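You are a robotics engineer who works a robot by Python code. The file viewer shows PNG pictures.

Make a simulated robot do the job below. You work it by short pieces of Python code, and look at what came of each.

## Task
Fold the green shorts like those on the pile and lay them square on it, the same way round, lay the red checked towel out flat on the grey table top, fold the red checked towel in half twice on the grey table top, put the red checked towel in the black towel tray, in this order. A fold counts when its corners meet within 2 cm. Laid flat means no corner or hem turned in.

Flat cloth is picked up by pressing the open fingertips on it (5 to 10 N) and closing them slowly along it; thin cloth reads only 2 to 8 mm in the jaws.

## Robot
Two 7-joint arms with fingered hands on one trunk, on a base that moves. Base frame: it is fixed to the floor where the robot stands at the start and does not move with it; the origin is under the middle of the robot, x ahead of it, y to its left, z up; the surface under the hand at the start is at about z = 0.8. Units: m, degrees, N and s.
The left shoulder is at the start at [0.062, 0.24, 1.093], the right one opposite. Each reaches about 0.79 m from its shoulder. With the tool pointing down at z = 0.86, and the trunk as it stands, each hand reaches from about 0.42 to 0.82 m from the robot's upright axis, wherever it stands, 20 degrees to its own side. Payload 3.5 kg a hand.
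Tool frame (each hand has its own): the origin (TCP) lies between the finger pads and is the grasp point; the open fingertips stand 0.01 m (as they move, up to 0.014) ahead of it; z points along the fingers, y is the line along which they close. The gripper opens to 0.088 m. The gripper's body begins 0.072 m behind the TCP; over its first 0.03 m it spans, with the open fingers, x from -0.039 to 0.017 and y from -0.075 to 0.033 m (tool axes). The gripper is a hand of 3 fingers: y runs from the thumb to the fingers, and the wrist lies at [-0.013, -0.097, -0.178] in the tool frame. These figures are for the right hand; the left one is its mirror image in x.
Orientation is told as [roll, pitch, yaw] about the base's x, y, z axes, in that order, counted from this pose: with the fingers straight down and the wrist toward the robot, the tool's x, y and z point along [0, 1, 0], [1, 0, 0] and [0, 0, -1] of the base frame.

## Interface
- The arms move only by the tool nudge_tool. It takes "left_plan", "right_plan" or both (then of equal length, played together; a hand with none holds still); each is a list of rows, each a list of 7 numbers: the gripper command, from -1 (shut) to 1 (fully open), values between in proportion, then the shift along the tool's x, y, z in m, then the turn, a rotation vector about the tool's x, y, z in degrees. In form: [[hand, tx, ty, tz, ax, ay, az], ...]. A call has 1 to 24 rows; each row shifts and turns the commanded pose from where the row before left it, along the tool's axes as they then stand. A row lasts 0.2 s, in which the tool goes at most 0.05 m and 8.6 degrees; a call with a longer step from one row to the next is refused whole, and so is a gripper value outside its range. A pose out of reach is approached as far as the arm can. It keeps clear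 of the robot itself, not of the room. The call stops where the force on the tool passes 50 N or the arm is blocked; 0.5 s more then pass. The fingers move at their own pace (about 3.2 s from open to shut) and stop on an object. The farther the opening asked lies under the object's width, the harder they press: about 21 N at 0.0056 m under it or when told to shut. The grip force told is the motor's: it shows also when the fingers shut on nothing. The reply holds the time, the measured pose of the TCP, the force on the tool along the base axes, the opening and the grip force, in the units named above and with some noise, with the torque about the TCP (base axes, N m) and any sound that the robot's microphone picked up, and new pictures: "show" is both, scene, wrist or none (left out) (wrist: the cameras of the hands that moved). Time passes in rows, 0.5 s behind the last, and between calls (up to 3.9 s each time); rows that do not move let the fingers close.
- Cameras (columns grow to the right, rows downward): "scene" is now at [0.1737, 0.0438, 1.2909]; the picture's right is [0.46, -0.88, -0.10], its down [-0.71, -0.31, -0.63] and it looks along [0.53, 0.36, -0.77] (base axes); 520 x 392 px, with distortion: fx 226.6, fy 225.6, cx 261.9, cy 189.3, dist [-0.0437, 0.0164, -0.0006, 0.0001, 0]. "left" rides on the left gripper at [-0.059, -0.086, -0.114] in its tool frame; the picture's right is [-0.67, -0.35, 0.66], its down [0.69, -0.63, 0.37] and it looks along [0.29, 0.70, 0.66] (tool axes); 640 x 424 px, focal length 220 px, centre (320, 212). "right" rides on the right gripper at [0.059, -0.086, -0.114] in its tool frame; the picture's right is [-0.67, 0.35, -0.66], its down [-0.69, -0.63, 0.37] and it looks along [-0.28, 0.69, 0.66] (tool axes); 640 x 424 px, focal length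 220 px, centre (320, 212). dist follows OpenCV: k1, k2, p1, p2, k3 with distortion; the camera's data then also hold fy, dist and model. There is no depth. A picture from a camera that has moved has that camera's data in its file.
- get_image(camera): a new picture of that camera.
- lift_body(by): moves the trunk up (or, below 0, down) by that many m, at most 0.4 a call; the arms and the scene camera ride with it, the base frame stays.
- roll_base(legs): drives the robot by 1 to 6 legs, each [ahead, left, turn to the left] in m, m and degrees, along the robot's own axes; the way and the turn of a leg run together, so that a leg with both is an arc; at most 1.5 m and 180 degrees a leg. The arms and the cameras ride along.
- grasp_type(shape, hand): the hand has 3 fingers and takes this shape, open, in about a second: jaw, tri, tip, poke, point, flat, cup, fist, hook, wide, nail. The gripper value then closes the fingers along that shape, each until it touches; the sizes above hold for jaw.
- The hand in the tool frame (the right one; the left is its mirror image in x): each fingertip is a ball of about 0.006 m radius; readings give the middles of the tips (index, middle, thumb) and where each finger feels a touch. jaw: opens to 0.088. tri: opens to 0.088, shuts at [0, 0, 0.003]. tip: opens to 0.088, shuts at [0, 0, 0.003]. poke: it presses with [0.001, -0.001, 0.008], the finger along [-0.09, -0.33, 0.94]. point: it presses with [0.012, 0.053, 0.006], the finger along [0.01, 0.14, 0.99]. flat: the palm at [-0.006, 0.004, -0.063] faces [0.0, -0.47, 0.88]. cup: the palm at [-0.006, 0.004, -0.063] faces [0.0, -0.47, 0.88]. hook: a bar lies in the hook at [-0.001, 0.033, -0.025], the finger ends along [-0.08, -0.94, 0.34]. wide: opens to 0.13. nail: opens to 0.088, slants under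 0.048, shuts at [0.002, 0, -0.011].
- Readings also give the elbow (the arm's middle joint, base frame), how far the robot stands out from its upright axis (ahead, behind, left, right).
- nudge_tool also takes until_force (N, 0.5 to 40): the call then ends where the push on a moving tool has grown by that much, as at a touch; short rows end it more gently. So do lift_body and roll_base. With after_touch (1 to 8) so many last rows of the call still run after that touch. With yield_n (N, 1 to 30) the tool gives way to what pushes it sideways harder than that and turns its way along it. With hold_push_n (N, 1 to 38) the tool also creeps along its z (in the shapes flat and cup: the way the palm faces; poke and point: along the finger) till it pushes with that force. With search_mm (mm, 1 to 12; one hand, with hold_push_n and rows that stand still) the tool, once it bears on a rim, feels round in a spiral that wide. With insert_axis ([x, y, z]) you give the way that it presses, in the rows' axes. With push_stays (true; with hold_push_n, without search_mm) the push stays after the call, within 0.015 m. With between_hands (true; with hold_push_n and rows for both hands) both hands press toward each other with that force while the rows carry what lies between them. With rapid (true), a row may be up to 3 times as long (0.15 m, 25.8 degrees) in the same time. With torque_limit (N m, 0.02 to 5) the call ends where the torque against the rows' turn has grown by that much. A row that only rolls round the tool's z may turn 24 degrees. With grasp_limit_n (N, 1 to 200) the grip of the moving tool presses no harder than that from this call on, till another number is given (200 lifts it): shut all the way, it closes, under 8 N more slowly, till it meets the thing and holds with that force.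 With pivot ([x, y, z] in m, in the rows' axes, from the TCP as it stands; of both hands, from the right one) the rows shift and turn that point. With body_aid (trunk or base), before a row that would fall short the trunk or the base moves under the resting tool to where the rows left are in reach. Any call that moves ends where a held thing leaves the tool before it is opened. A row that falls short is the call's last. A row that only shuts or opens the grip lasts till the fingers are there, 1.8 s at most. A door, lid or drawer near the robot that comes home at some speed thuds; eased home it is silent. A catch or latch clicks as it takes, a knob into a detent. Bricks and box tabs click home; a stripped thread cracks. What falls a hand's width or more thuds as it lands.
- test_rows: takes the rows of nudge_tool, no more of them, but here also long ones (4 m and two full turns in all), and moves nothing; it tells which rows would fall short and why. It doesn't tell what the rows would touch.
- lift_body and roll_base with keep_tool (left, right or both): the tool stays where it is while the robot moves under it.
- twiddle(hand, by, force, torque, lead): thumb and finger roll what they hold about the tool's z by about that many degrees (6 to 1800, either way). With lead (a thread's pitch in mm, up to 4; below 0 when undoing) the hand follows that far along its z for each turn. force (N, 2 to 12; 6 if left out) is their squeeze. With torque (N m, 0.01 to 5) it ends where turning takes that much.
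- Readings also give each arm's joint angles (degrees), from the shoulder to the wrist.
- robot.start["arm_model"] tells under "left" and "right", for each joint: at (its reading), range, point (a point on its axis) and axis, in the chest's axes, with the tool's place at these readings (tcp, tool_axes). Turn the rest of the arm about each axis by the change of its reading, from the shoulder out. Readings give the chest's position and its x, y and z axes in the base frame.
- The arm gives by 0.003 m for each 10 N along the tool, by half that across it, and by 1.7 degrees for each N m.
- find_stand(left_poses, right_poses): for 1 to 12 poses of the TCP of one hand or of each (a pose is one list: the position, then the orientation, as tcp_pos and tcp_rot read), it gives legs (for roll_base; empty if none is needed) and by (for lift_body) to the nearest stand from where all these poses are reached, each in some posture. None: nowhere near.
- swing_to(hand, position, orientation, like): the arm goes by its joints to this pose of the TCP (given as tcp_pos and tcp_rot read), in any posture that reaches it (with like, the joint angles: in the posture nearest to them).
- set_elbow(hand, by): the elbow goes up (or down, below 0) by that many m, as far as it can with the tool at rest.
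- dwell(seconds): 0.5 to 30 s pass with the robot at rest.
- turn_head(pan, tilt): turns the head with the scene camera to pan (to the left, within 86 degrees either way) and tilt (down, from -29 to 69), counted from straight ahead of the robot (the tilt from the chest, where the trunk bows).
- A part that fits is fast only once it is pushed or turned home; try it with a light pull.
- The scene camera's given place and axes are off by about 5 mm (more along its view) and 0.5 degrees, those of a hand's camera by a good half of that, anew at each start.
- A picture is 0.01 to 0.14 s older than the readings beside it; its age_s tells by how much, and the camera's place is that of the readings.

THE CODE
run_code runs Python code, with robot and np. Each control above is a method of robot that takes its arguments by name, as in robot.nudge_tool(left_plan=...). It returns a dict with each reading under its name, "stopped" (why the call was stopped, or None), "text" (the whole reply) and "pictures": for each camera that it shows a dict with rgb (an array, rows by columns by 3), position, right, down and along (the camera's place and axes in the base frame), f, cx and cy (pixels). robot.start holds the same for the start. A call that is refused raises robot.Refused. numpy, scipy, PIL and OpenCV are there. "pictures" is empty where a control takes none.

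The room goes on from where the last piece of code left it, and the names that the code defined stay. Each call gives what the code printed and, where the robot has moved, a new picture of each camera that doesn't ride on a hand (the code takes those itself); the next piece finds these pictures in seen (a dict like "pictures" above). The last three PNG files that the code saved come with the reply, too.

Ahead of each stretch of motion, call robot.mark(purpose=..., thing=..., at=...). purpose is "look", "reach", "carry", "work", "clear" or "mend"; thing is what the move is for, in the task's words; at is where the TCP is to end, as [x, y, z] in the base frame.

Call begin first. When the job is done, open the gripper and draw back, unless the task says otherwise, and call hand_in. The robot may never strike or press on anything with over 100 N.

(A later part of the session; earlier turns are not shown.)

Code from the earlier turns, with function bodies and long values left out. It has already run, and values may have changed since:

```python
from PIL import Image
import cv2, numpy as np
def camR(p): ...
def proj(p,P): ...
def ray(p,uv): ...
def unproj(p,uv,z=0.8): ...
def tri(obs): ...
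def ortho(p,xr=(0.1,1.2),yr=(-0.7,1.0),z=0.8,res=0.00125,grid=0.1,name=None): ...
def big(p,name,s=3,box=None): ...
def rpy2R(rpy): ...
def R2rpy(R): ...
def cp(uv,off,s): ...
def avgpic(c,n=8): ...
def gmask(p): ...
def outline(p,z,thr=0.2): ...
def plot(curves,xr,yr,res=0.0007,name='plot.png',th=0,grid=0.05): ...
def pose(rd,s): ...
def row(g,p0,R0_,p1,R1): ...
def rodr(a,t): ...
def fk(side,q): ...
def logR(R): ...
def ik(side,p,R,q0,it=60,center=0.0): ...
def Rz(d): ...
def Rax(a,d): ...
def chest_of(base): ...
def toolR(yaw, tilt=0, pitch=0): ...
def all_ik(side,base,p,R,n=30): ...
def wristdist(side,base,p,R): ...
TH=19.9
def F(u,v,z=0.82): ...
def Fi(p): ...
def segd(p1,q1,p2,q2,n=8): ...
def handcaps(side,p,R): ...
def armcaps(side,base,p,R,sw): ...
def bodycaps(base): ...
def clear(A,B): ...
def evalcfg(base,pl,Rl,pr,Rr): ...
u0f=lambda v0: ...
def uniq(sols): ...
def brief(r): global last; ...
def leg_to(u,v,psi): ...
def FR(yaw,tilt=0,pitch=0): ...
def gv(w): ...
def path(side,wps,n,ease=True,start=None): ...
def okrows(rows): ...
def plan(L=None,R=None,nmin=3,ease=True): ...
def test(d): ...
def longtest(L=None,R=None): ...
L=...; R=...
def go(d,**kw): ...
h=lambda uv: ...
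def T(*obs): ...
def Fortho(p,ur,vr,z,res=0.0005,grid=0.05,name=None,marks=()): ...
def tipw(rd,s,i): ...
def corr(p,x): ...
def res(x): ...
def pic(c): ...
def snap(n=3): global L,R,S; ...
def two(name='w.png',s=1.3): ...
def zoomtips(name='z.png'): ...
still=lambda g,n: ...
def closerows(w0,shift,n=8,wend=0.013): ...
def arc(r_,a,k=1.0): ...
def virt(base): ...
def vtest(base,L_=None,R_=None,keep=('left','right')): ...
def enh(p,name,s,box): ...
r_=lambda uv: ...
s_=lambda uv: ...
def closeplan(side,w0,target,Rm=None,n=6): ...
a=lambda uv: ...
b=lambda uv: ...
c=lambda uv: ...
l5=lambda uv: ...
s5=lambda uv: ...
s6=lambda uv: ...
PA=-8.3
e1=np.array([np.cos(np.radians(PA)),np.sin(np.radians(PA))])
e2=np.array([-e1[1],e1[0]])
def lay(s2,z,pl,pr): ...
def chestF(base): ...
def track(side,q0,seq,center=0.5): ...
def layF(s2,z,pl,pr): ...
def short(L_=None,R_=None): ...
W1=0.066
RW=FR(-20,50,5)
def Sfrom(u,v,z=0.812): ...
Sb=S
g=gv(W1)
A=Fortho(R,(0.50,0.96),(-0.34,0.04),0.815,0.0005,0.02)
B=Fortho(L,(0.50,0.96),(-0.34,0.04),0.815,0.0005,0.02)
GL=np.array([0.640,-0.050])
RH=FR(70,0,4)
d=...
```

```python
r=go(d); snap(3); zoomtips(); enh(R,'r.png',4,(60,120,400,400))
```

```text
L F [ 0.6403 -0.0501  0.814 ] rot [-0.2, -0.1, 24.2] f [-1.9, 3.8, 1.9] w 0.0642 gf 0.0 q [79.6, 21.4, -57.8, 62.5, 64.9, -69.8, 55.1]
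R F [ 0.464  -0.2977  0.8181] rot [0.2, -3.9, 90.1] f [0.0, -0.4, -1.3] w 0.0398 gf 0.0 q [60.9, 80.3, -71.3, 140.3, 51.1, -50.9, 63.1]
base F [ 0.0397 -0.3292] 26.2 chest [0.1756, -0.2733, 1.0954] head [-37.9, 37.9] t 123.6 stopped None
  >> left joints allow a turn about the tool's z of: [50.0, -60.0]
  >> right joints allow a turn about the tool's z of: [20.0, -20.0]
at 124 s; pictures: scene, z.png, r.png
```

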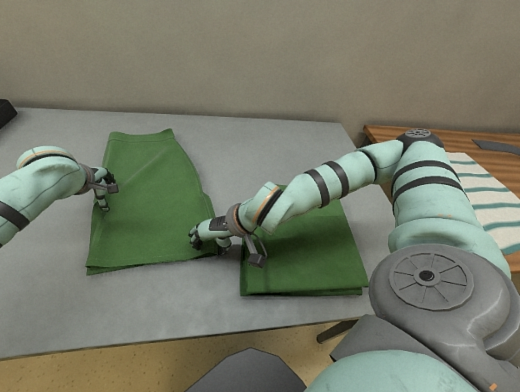

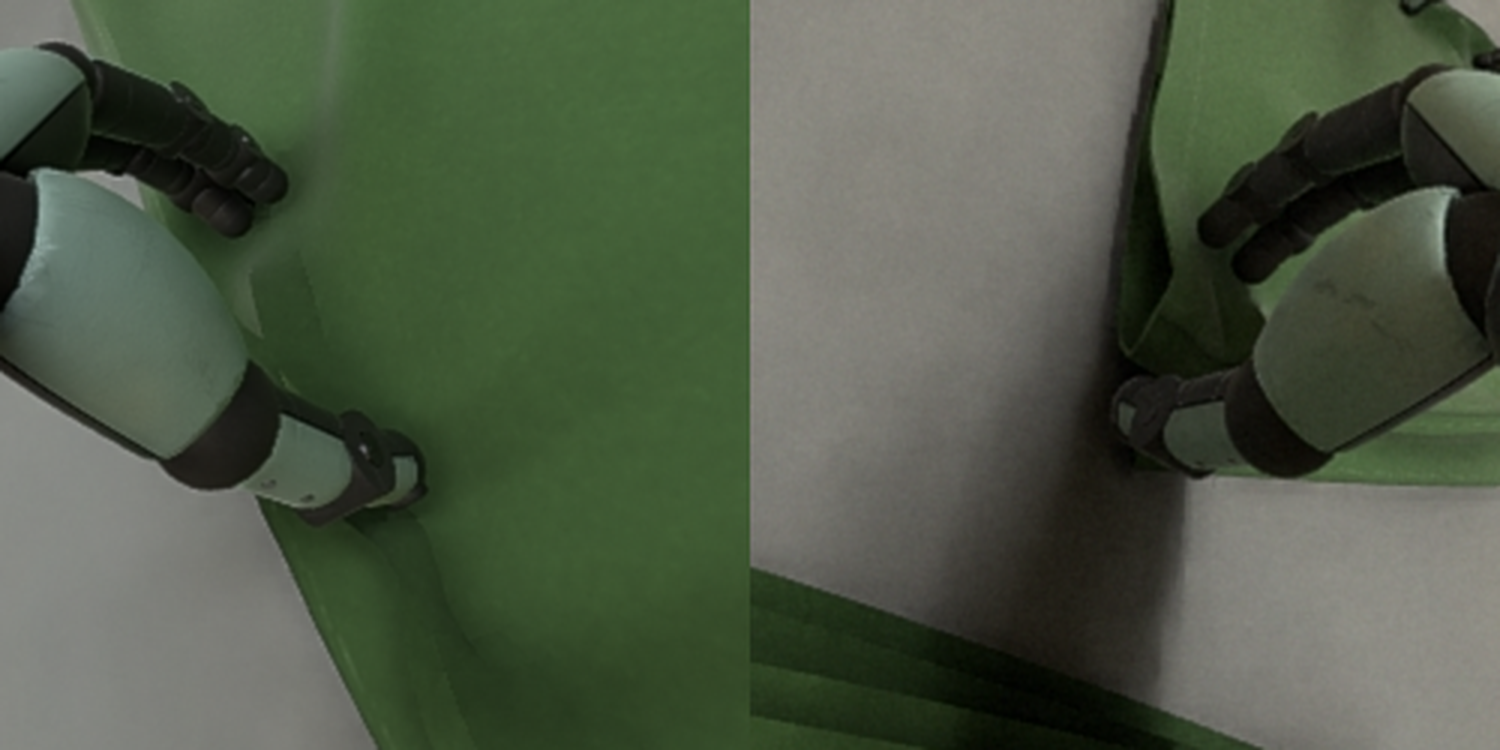

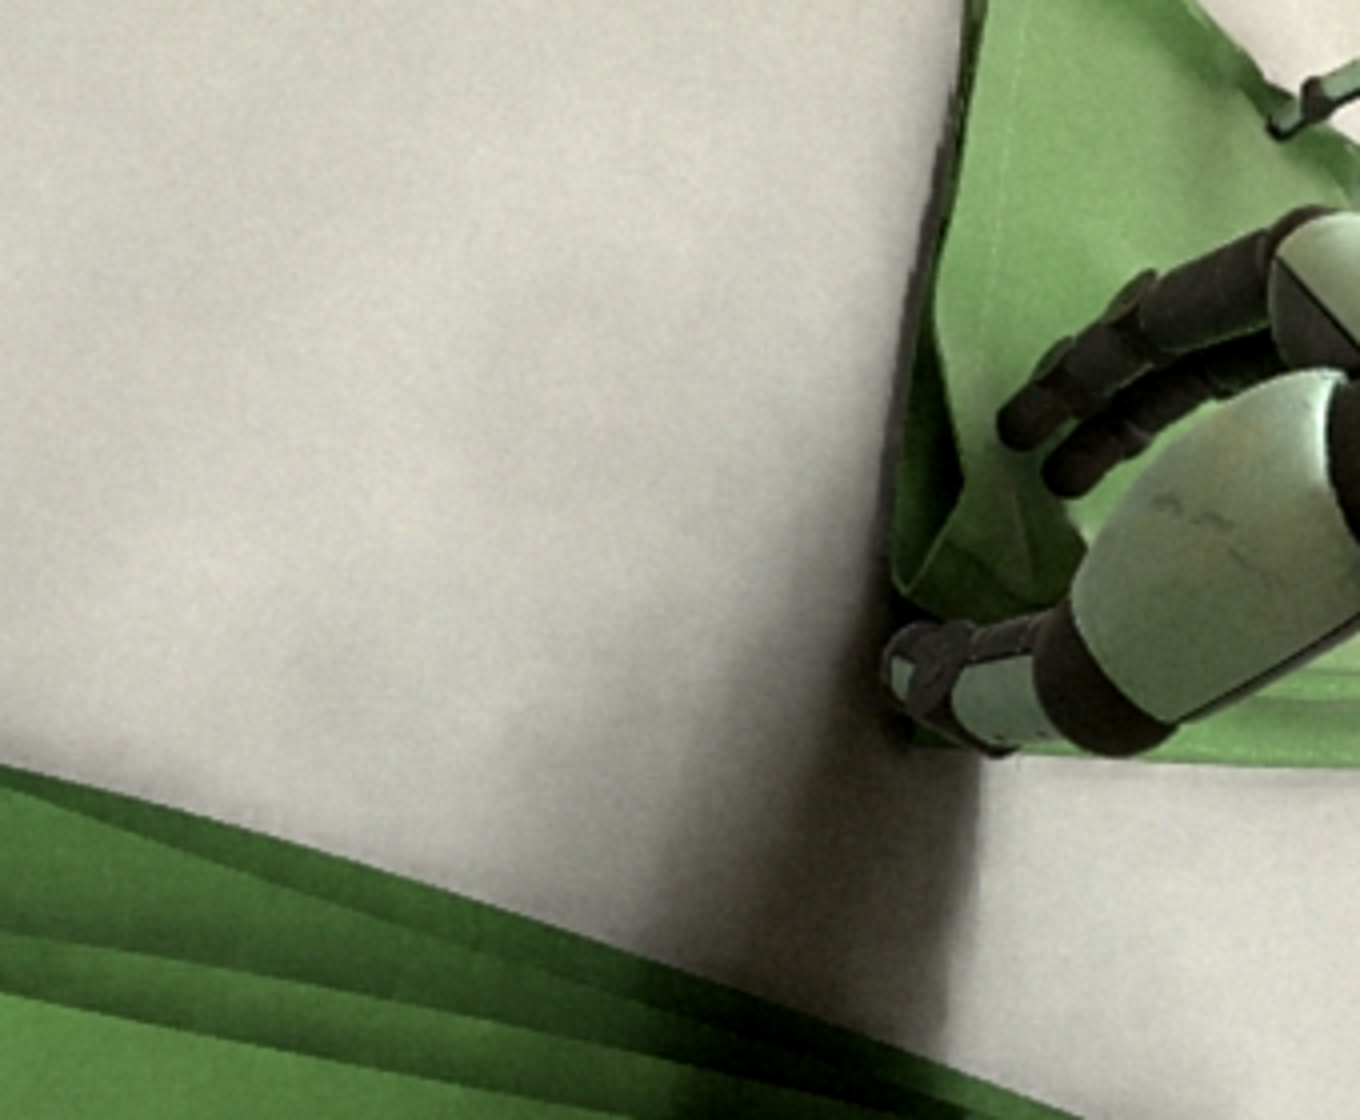

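```python
Sb=S
rows=closeplan('right',0.04,F(0.461,-0.309,0.818))
r=go(dict(right_plan=rows))
d=plan(R=[(1,F(0.474,-0.321,0.8195),FR(74,0,4),-1)],nmin=6); r=go(d)
snap(4); enh(R,'r.png',3,(60,60,460,400))
A=Fortho(Sb,(0.40,0.96),(-0.38,0.02),0.812,0.0006,0.02);B=Fortho(S,(0.40,0.96),(-0.38,0.02),0.812,0.0006,0.02); Image.fromarray(np.clip(np.hstack([A,B])*1.4,0,255).astype(np.uint8)).save('o.png')
```

```text
L F [ 0.6403 -0.0503  0.8139] rot [-0.2, 0.0, 24.2] f [-0.7, 3.9, 2.2] w 0.0428 gf 0.7 q [79.6, 21.4, -57.8, 62.5, 64.9, -69.8, 55.0]
R F [ 0.4615 -0.3084  0.8183] rot [0.2, -4.0, 90.1] f [-0.4, 1.3, -1.3] w 0.004 gf 20.3 q [59.5, 82.7, -71.1, 141.6, 50.0, -49.3, 62.6]
base F [ 0.0397 -0.3292] 26.2 chest [0.1758, -0.2733, 1.0953] head [-37.9, 37.9] t 126.1 stopped None
  >> left_mean force: [-1.13, 3.8, 2.36]
  >> right_mean force: [-0.15, 1.31, -1.33]
  >> right joints allow a turn about the tool's z of: [10.0, -20.0]
L F [ 0.6402 -0.0502  0.8141] rot [-0.2, 0.0, 24.2] f [-1.2, 3.4, 2.6] w 0.0428 gf 0.0 q [79.6, 21.4, -57.8, 62.4, 65.0, -69.9, 55.0]
R F [ 0.474  -0.3212  0.8198] rot [0.0, -4.2, 93.7] f [-1.5, 0.7, -1.5] w 0.0012 gf 21.1 q [60.8, 86.8, -72.7, 139.3, 53.9, -40.5, 51.4]
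base F [ 0.0397 -0.3292] 26.2 chest [0.1758, -0.2733, 1.0953] head [-37.9, 37.9] t 127.8 stopped None
  >> right joints allow a turn about the tool's z of: [20.0, -10.0]
at 128 s; pictures: scene, r.png, o.png
```

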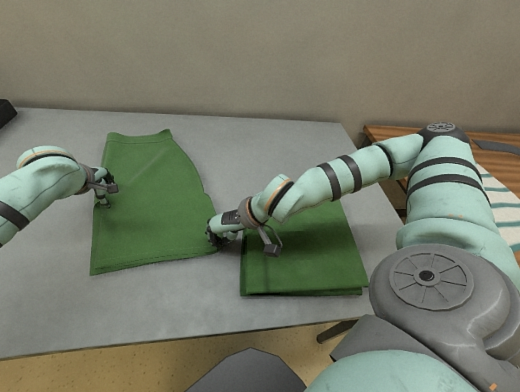

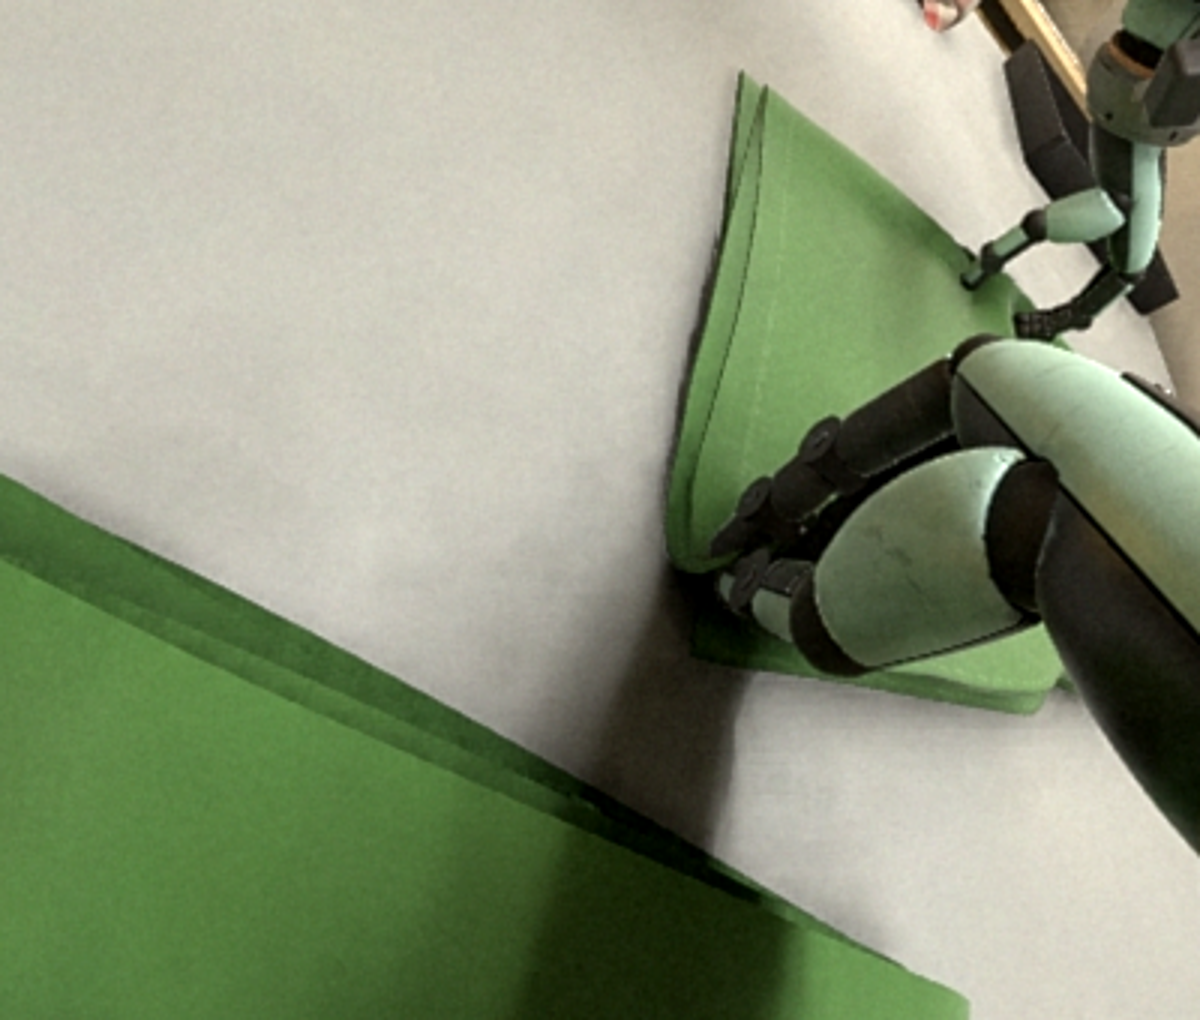

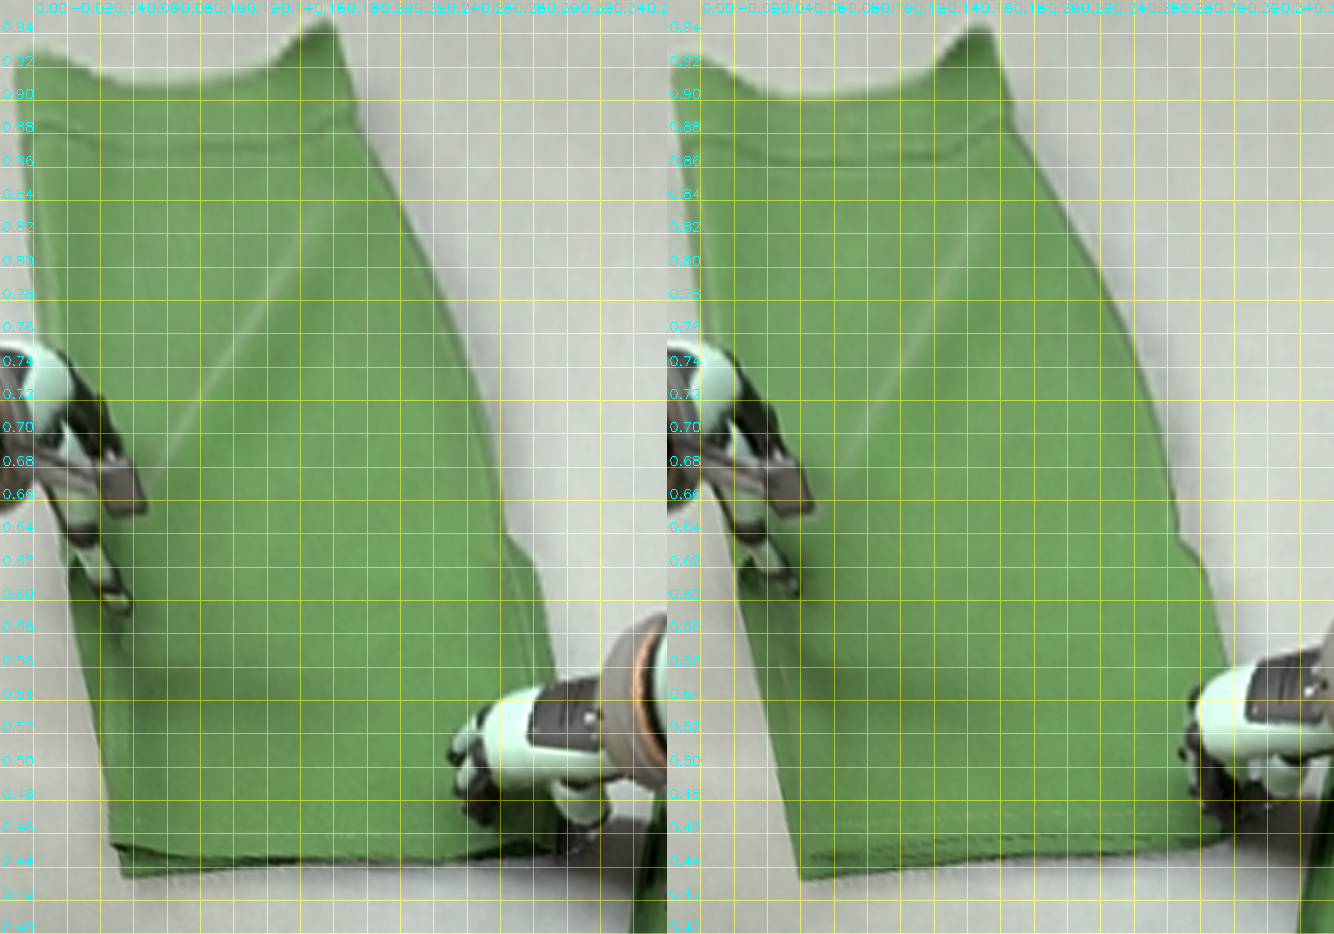

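```python
robot.mark(purpose="reach", thing="green shorts, outer end of the cross-fold line", at=F(0.650,-0.257,0.815).tolist())
d=plan(R=[(0.22,F(0.476,-0.321,0.855),FR(68,0,3),gv(0.04)),(0.85,F(0.650,-0.257,0.86),FR(8),g),(1,F(0.650,-0.257,0.835),FR(5),g)],nmin=15)
d={k:still(gv(0.03),1)+v for k,v in d.items()}
test(d); r=go(d); snap(5); zoomtips(); Fortho(S,(0.38,0.98),(-0.38,0.06),0.81,0.0005,0.02,'o2.png');
Fortho(R,(0.54,0.80),(-0.34,-0.08),0.81,0.0003,0.02,'o.png');
```

```text
16 rows: ['every row is in reach']
L F [ 0.6402 -0.0502  0.814 ] rot [-0.2, 0.0, 24.2] f [0.0, 2.9, 2.8] w 0.0424 gf 0.5 q [79.6, 21.5, -57.8, 62.6, 64.9, -70.0, 55.2]
R F [ 0.6499 -0.2563  0.8345] rot [0.0, 0.1, 25.3] f [-1.0, -0.7, -0.4] w 0.067 gf 0.2 q [79.7, 59.4, -74.3, 105.7, 72.9, -94.2, 120.4]
base F [ 0.0397 -0.3292] 26.2 chest [0.1759, -0.2727, 1.0953] head [-37.9, 37.9] t 132.1 stopped None
  >> right joints allow a turn about the tool's z of: [40.0, -210.0]
at 132 s; pictures: scene, z.png, o2.png, o.png
```

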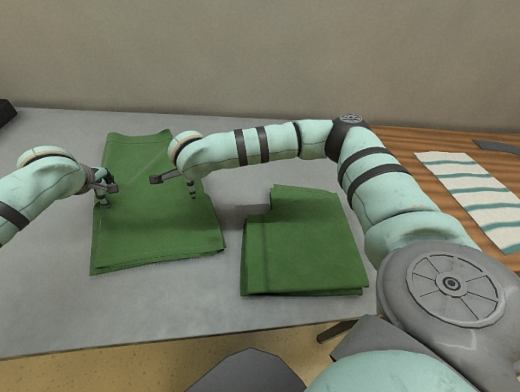

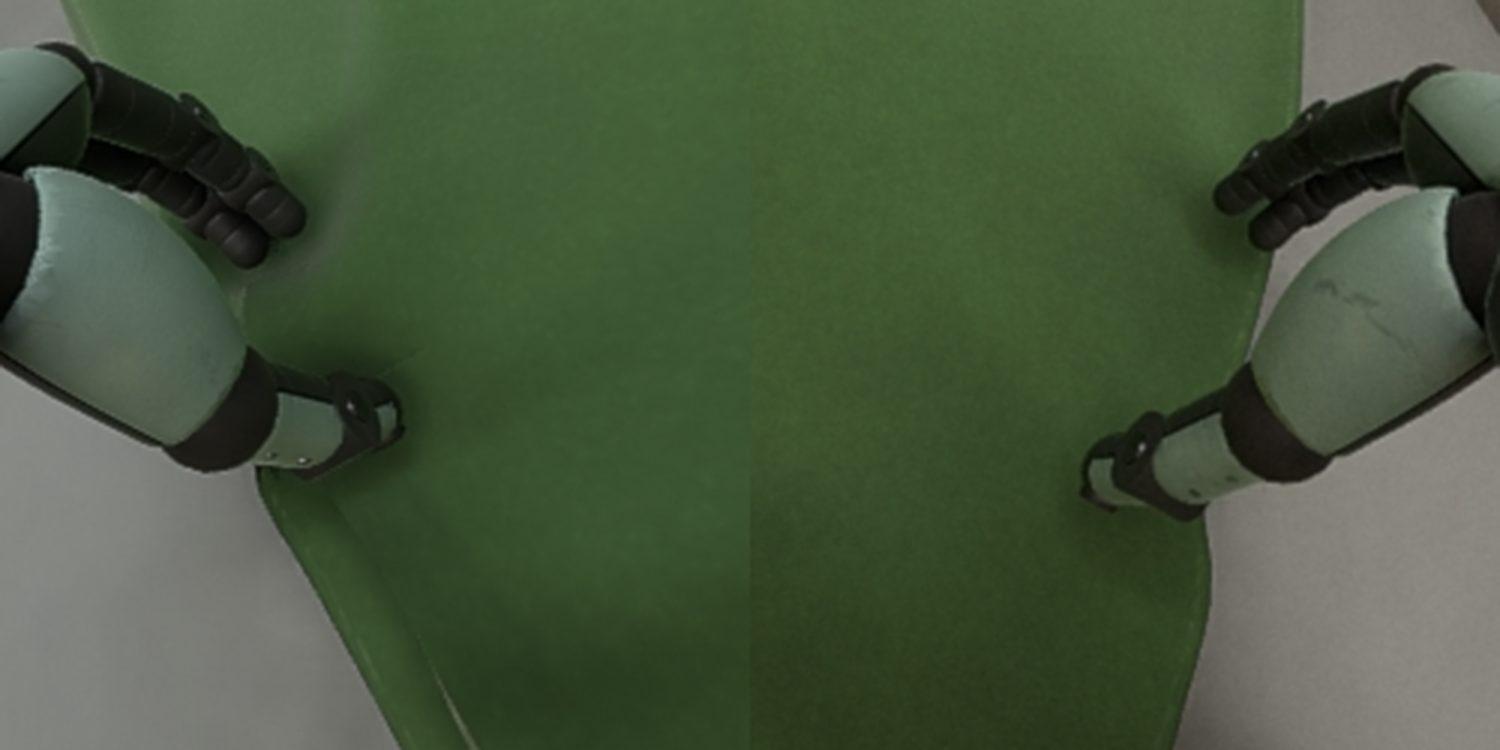

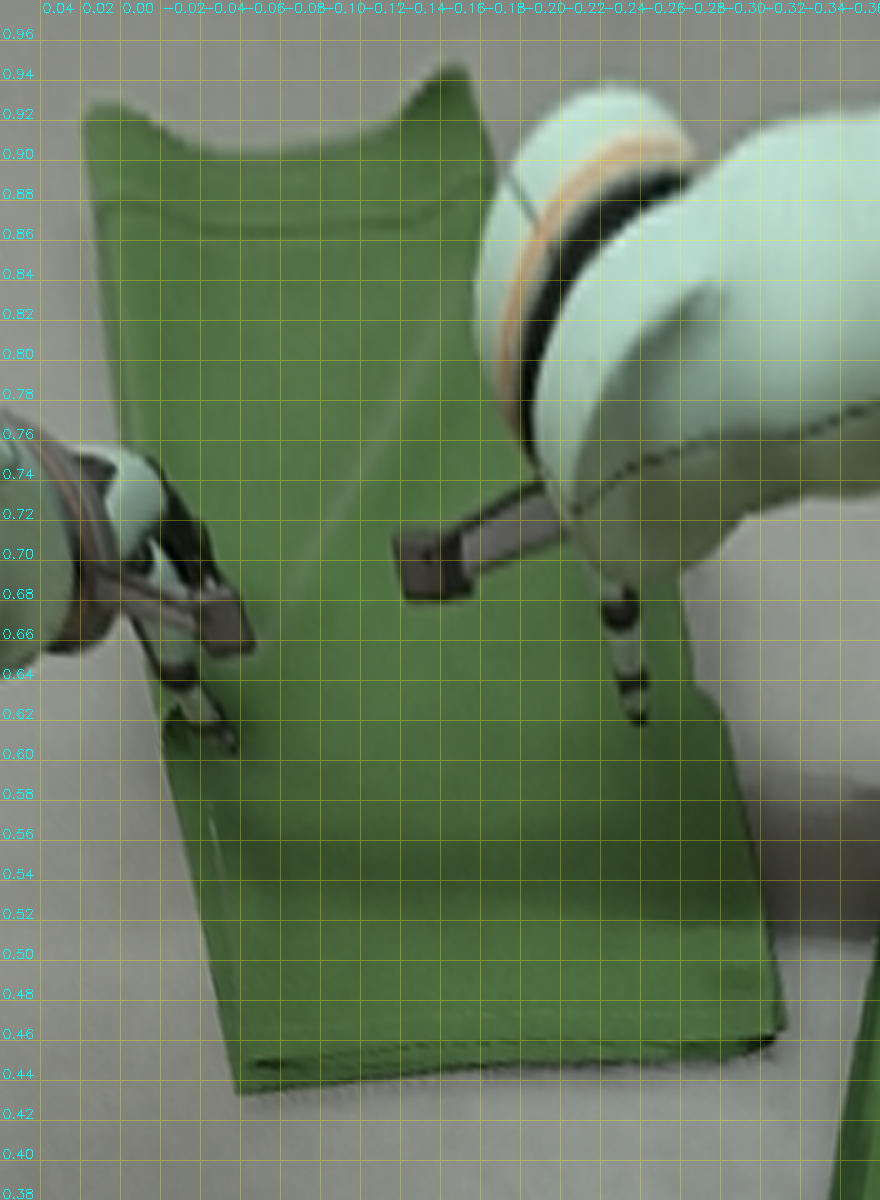

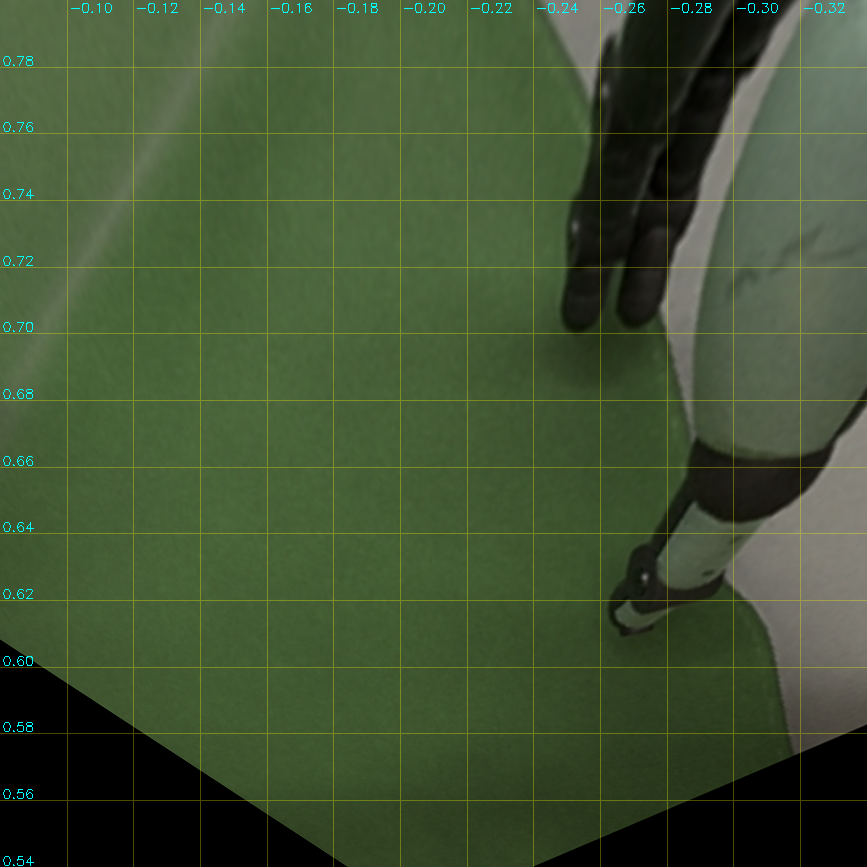

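```python
robot.mark(purpose="work", thing="green shorts: pinch the cross-fold line", at=F(0.648,-0.258,0.812).tolist())
d=plan(R=[(1,F(0.648,-0.258,0.816),FR(5),g)],nmin=3); r=go(d)
r=go(dict(left_plan=still(gv(0.043),5),right_plan=still(g,5)),hold_push_n=8)
wl=r['left_gripper_width']; wr=r['right_gripper_width']
r=go(dict(left_plan=closerows(min(wl,0.043),0,n=11),right_plan=closerows(min(wr,W1),0,n=11)),hold_push_n=8)
print(r['left_fingertips'],r['right_fingertips'])
snap(3); zoomtips(); big(S,'s.png',5,box=(60,110,260,290))
```

```text
L F [ 0.6403 -0.0501  0.814 ] rot [-0.2, 0.0, 24.2] f [-0.1, 2.7, 2.7] w 0.0424 gf 0.4 q [79.6, 21.5, -57.8, 62.6, 64.9, -70.0, 55.2]
R F [ 0.6484 -0.2576  0.8159] rot [-0.1, -0.3, 24.8] f [-1.0, -0.3, 0.0] w 0.067 gf 0.1 q [77.8, 58.3, -75.1, 105.1, 69.7, -93.5, 121.7]
base F [ 0.0397 -0.3292] 26.2 chest [0.176, -0.2727, 1.0952] head [-37.9, 37.9] t 133.1 stopped None
  >> right joints allow a turn about the tool's z of: [40.0, -310.0]
L F [ 0.6399 -0.0509  0.8133] rot [-0.3, -0.3, 24.2] f [0.1, 2.3, 8.8] w 0.0428 gf 0.1 q [79.5, 21.2, -57.8, 62.1, 64.5, -69.3, 54.9]
R F [ 0.6476 -0.2575  0.8127] rot [-0.1, -0.7, 24.8] f [-1.2, -0.6, 7.9] w 0.0636 gf 0.1 q [77.3, 57.8, -75.2, 104.7, 68.7, -93.1, 121.8]
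base F [ 0.0397 -0.3292] 26.2 chest [0.1741, -0.274, 1.0954] head [-37.9, 37.9] t 134.6 stopped None
  >> left_mean force: [-0.27, 2.68, 6.66]
  >> right_mean force: [-1.0, -0.54, 5.34]
  >> left joints allow a turn about the tool's z of: [50.0, -60.0]
  >> right joints allow a turn about the tool's z of: [40.0, -190.0]
L F [ 0.6401 -0.0512  0.8126] rot [-0.3, -0.3, 24.1] f [1.5, 3.6, 8.8] w 0.0106 gf 20.4 q [79.4, 21.1, -57.7, 61.8, 64.5, -69.1, 54.6]
R F [ 0.6481 -0.2578  0.812 ] rot [0.0, -0.6, 24.7] f [0.8, -1.2, 9.0] w 0.012 gf 21.3 q [77.1, 57.8, -75.1, 104.4, 68.6, -92.9, 121.6]
base F [ 0.0397 -0.3292] 26.2 chest [0.1739, -0.2745, 1.0954] head [-37.9, 37.9] t 140.9 stopped None
  >> left_mean force: [0.34, 3.18, 7.67]
  >> right_mean force: [0.33, -0.09, 7.46]
  >> left joints allow a turn about the tool's z of: [50.0, -60.0]
  >> right joints allow a turn about the tool's z of: [40.0, -310.0]
[[-0.0021, 0.0089, 0.0008], [0.0093, 0.0109, 0.0016], [0.0012, -0.0081, 0.0008]] [[0.0056, 0.0094, 0.0021], [-0.0089, 0.0112, 0.0021], [0.0006, -0.0072, 0.001]]
at 141 s; pictures: scene, z.png, s.png
```

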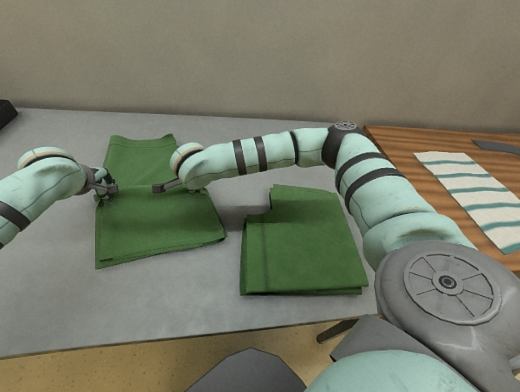

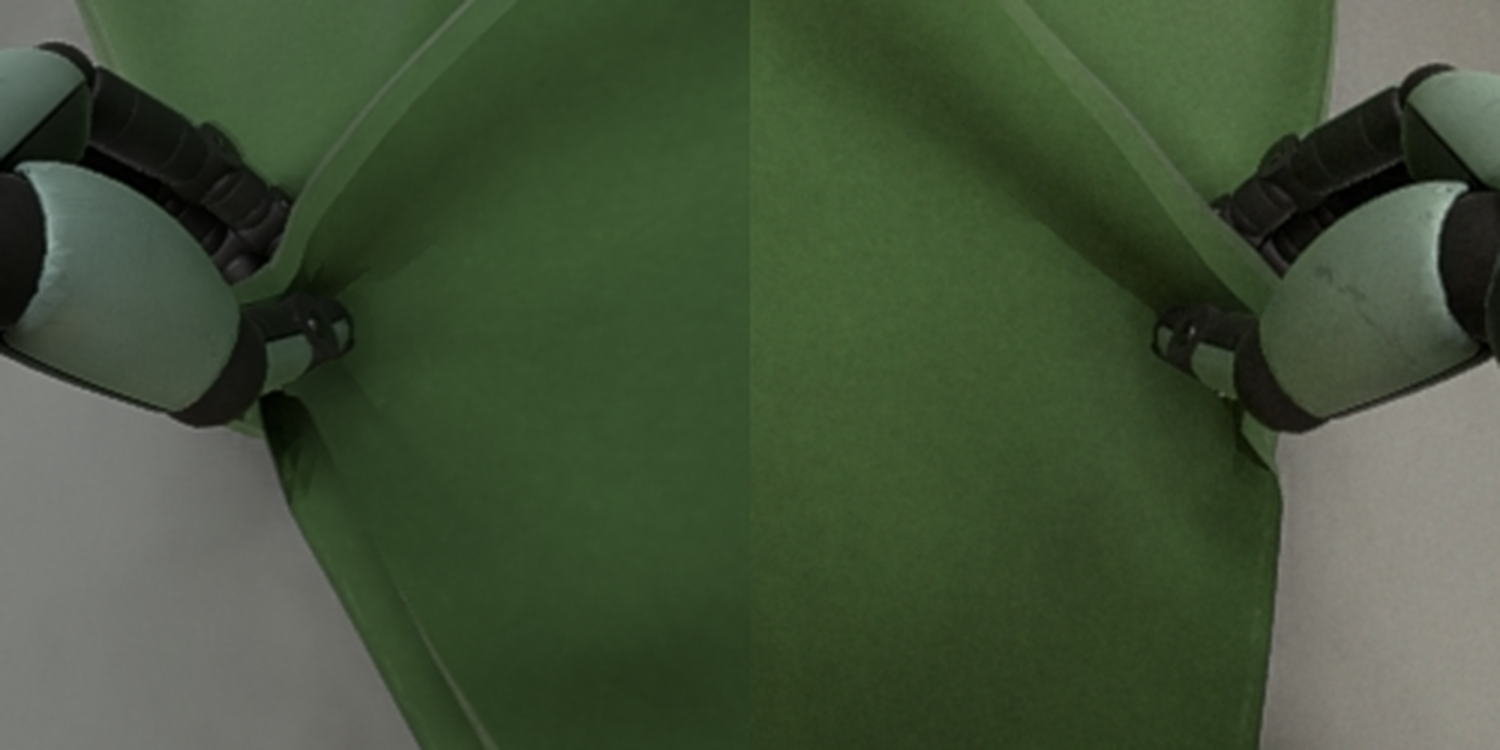

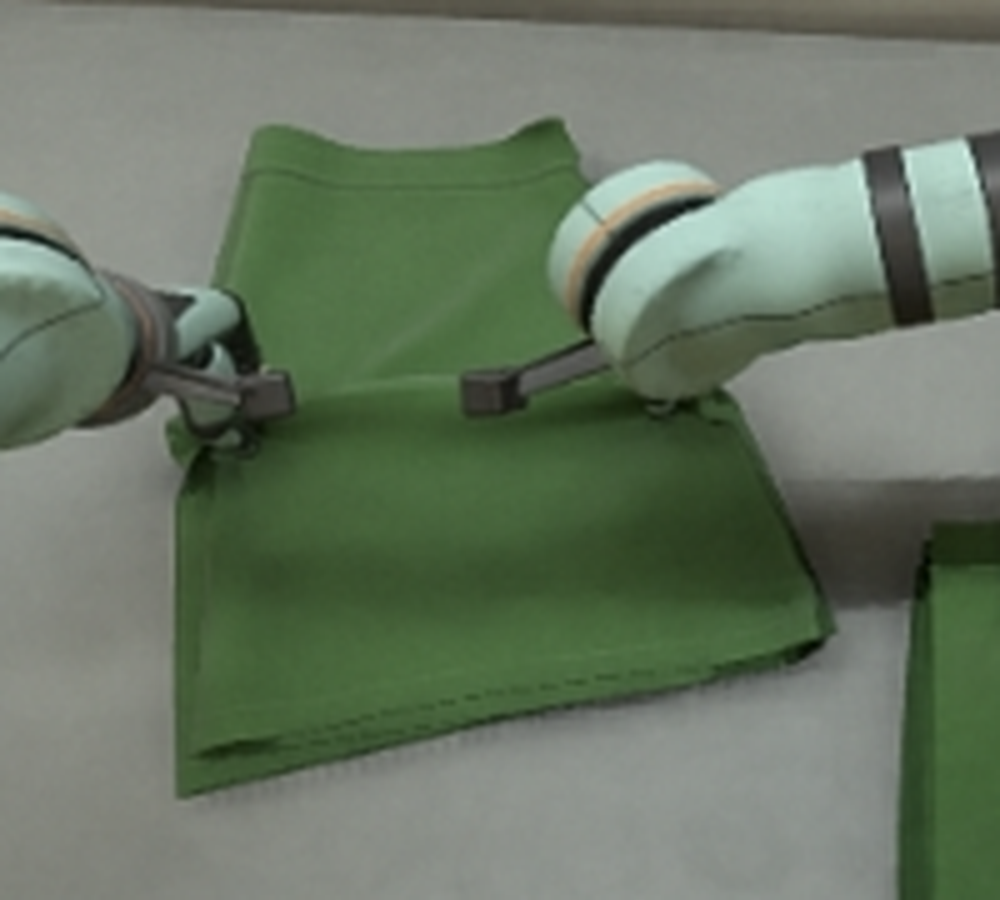

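```python
robot.mark(purpose="work", thing="green shorts: lift by the fold line so they fold across", at=F(0.64,-0.05,1.10).tolist())
d=plan(L=[(1,F(0.640,-0.051,0.92),FR(4),-1)],R=[(1,F(0.648,-0.258,0.92),FR(4),-1)],nmin=10); r=go(d)
snap(3); two(); big(S,'s.png',4,box=(30,70,290,310))
```

```text
L F [ 0.6406 -0.0497  0.9158] rot [0.4, 0.4, 24.3] f [0.3, 2.0, -2.6] w 0.0064 gf 20.9 q [87.5, 24.7, -52.8, 67.3, 75.2, -84.3, 59.0]
R F [ 0.6486 -0.2573  0.9152] rot [-0.3, 0.4, 23.8] f [1.0, -0.9, -3.5] w 0.0096 gf 20.9 q [87.8, 63.0, -70.6, 108.4, 86.9, -103.7, 121.8]
base F [ 0.0397 -0.3292] 26.2 chest [0.1764, -0.2721, 1.0952] head [-37.9, 37.9] t 143.6 stopped None
  >> left joints allow a turn about the tool's z of: [60.0, -70.0]
  >> right joints allow a turn about the tool's z of: [80.0, -150.0]
at 144 s; pictures: scene, w.png, s.png
```

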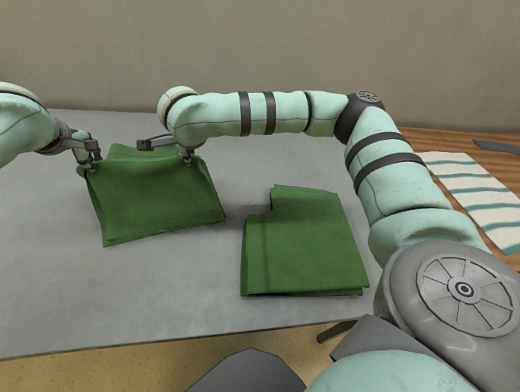

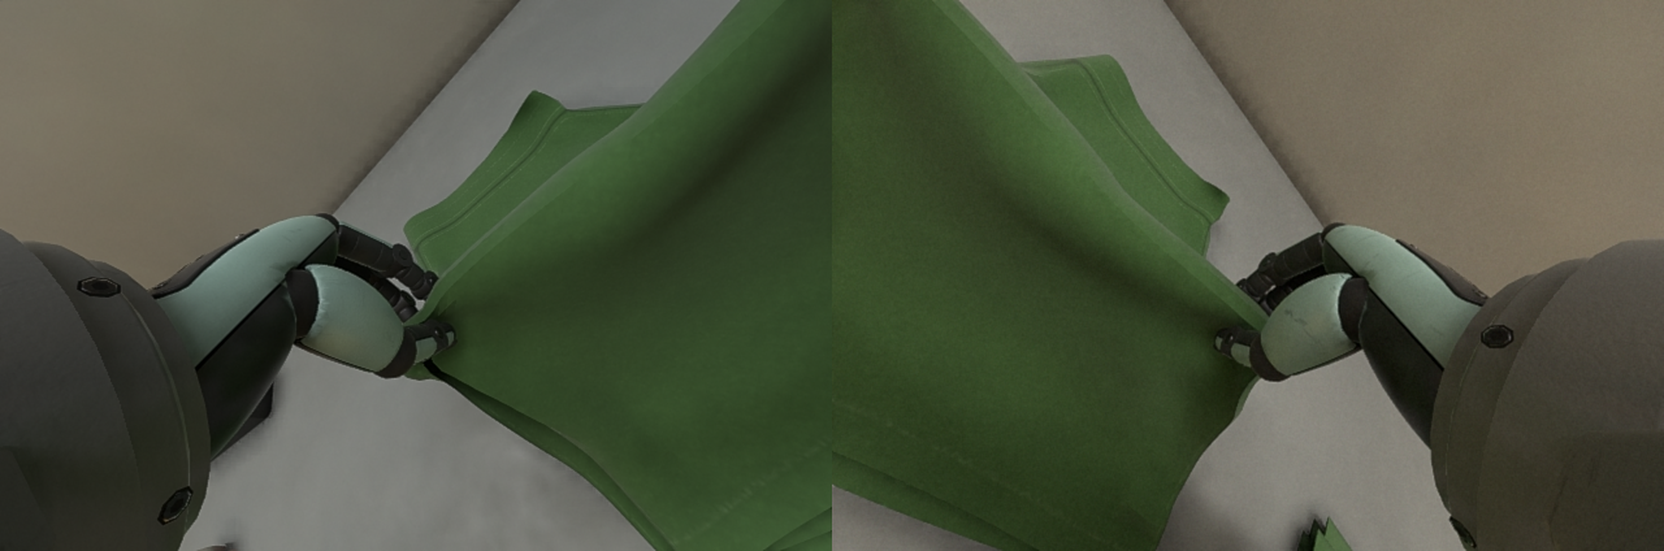

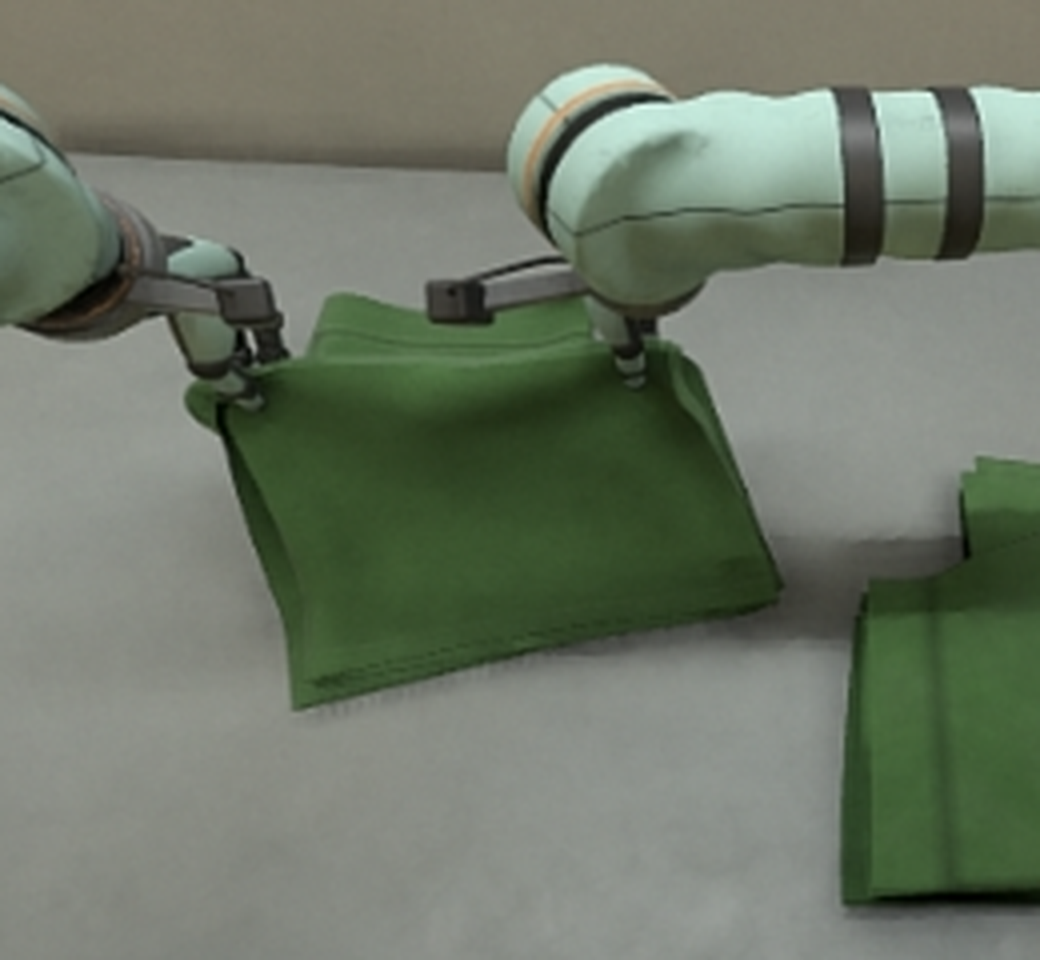

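```python
ER=np.array([0.5715,-0.664]); EL=ER-0.207*e1
def lay(s2,z,pl,pr): return (F(*(EL+s2*e2),z),FR(90+PA,0,pl)),(F(*(ER+s2*e2),z),FR(90+PA,0,pr))
STA=(-0.04,-0.76,42); mA=virt(STA)
(pl_,Rl_),(pr_,Rr_)=[mA(*w) for w in lay(0.285,1.105,0,0)]
midE=(pl_+pr_)/2; yawE=R2rpy(Rl_)[2]-TH; print(Fi(pl_),Fi(pr_),yawE)
def pair(mid,yaw,sep,z,pl=0,pr=0):
    n=np.array([-np.sin(np.radians(yaw)),np.cos(np.radians(yaw))])*sep/2
    return (F(*(mid+n),z),FR(yaw,0,pl)),(F(*(mid-n),z),FR(yaw,0,pr))
mid0=np.array([0.644,-0.154]); mid1=Fi(midE)[:2]
Lw=[];Rw=[]
for f,t,z in ((0.25,0.02,1.04),(0.4,0.15,1.095),(0.6,0.45,1.105),(0.8,0.75,1.105),(1,1,1.105)):
    A_,B_=pair(mid0+(mid1-mid0)*t,3+(yawE-3)*t,0.207,z); Lw.append((f,*A_,-1)); Rw.append((f,*B_,-1))
d=plan(L=Lw,R=Rw,nmin=24); test(d)
```

```text
[ 0.5817 -0.0586  1.105 ] [ 0.7706 -0.1431  1.105 ] 65.9
24 rows: ['right hand would fall short: row 23, 24 (row 23: the arm is stretched; short by 0.005 m and 2.0 degrees; no clear posture reaches the last pose from here; it does with the base 0.1 m ahead and 0.0 to the left; it does with the tool turned by [30.0, -2.0, 0.0] degrees about the base axes; with body_aid the robot looks for a place from which the rows are in reach)']
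at 144 s; pictures: scene
```

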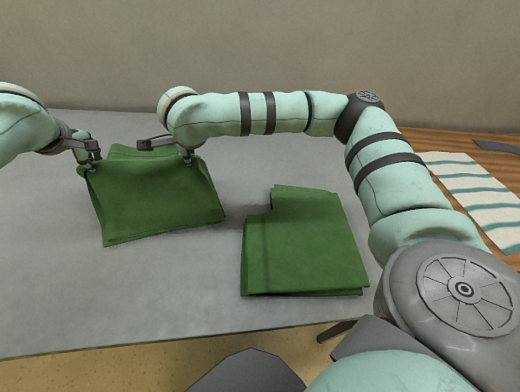

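```python
STA=(-0.04,-0.74,42); mA=virt(STA)
(pl_,Rl_),(pr_,Rr_)=[mA(*w) for w in lay(0.285,1.105,0,0)]
midE=(pl_+pr_)/2; yawE=R2rpy(Rl_)[2]-TH; mid1=Fi(midE)[:2]
Lw=[];Rw=[]
for f,t,z in ((0.25,0.02,1.04),(0.4,0.15,1.095),(0.6,0.45,1.105),(0.8,0.75,1.105),(1,1,1.105)):
    A_,B_=pair(mid0+(mid1-mid0)*t,3+(yawE-3)*t,0.207,z,5*t,12*t); Lw.append((f,*A_,-1)); Rw.append((f,*B_,-1))
d=plan(L=Lw,R=Rw,nmin=24); t_=robot.test_rows(**d); print(t_['text'][:300])
robot.mark(purpose="carry", thing="folded green shorts to the pile", at=lay(0.02,0.86,0,0)[0][0].tolist())
if 'every row' in t_['text']:
    r=go(d); snap(3); two(); big(S,'s.png',2.5)
```

```text
every row is in reach
left fingertips at the last pose, as now bent (base frame): [[0.579, 0.129, 1.102], [0.56, 0.132, 1.102], [0.57, 0.115, 1.102]]
right fingertips at the last pose, as now bent (base frame): [[0.768, 0.117, 1.105], [0.784, 0.117, 1.105], [0.773, 0.1, 1.103]]
L F [ 0.5758 -0.0778  1.104 ] rot [-0.2, -4.9, 85.7] f [-1.5, 2.4, -3.3] w 0.0026 gf 21.0 q [124.4, 23.7, -76.8, 65.3, 122.5, -138.2, 152.3]
R F [ 0.7664 -0.162   1.1048] rot [0.1, -12.1, 85.9] f [-1.3, -1.5, -2.0] w 0.006 gf 21.6 q [97.2, 45.0, -38.9, 50.7, 107.6, -83.6, 7.7]
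base F [ 0.0397 -0.3292] 26.2 chest [0.1772, -0.2718, 1.0943] head [-37.9, 37.9] t 149.5 stopped None
  >> left joints allow a turn about the tool's z of: [150.0, -20.0]
  >> right joints allow a turn about the tool's z of: [90.0, -20.0]
at 150 s; pictures: scene, w.png, s.png
```

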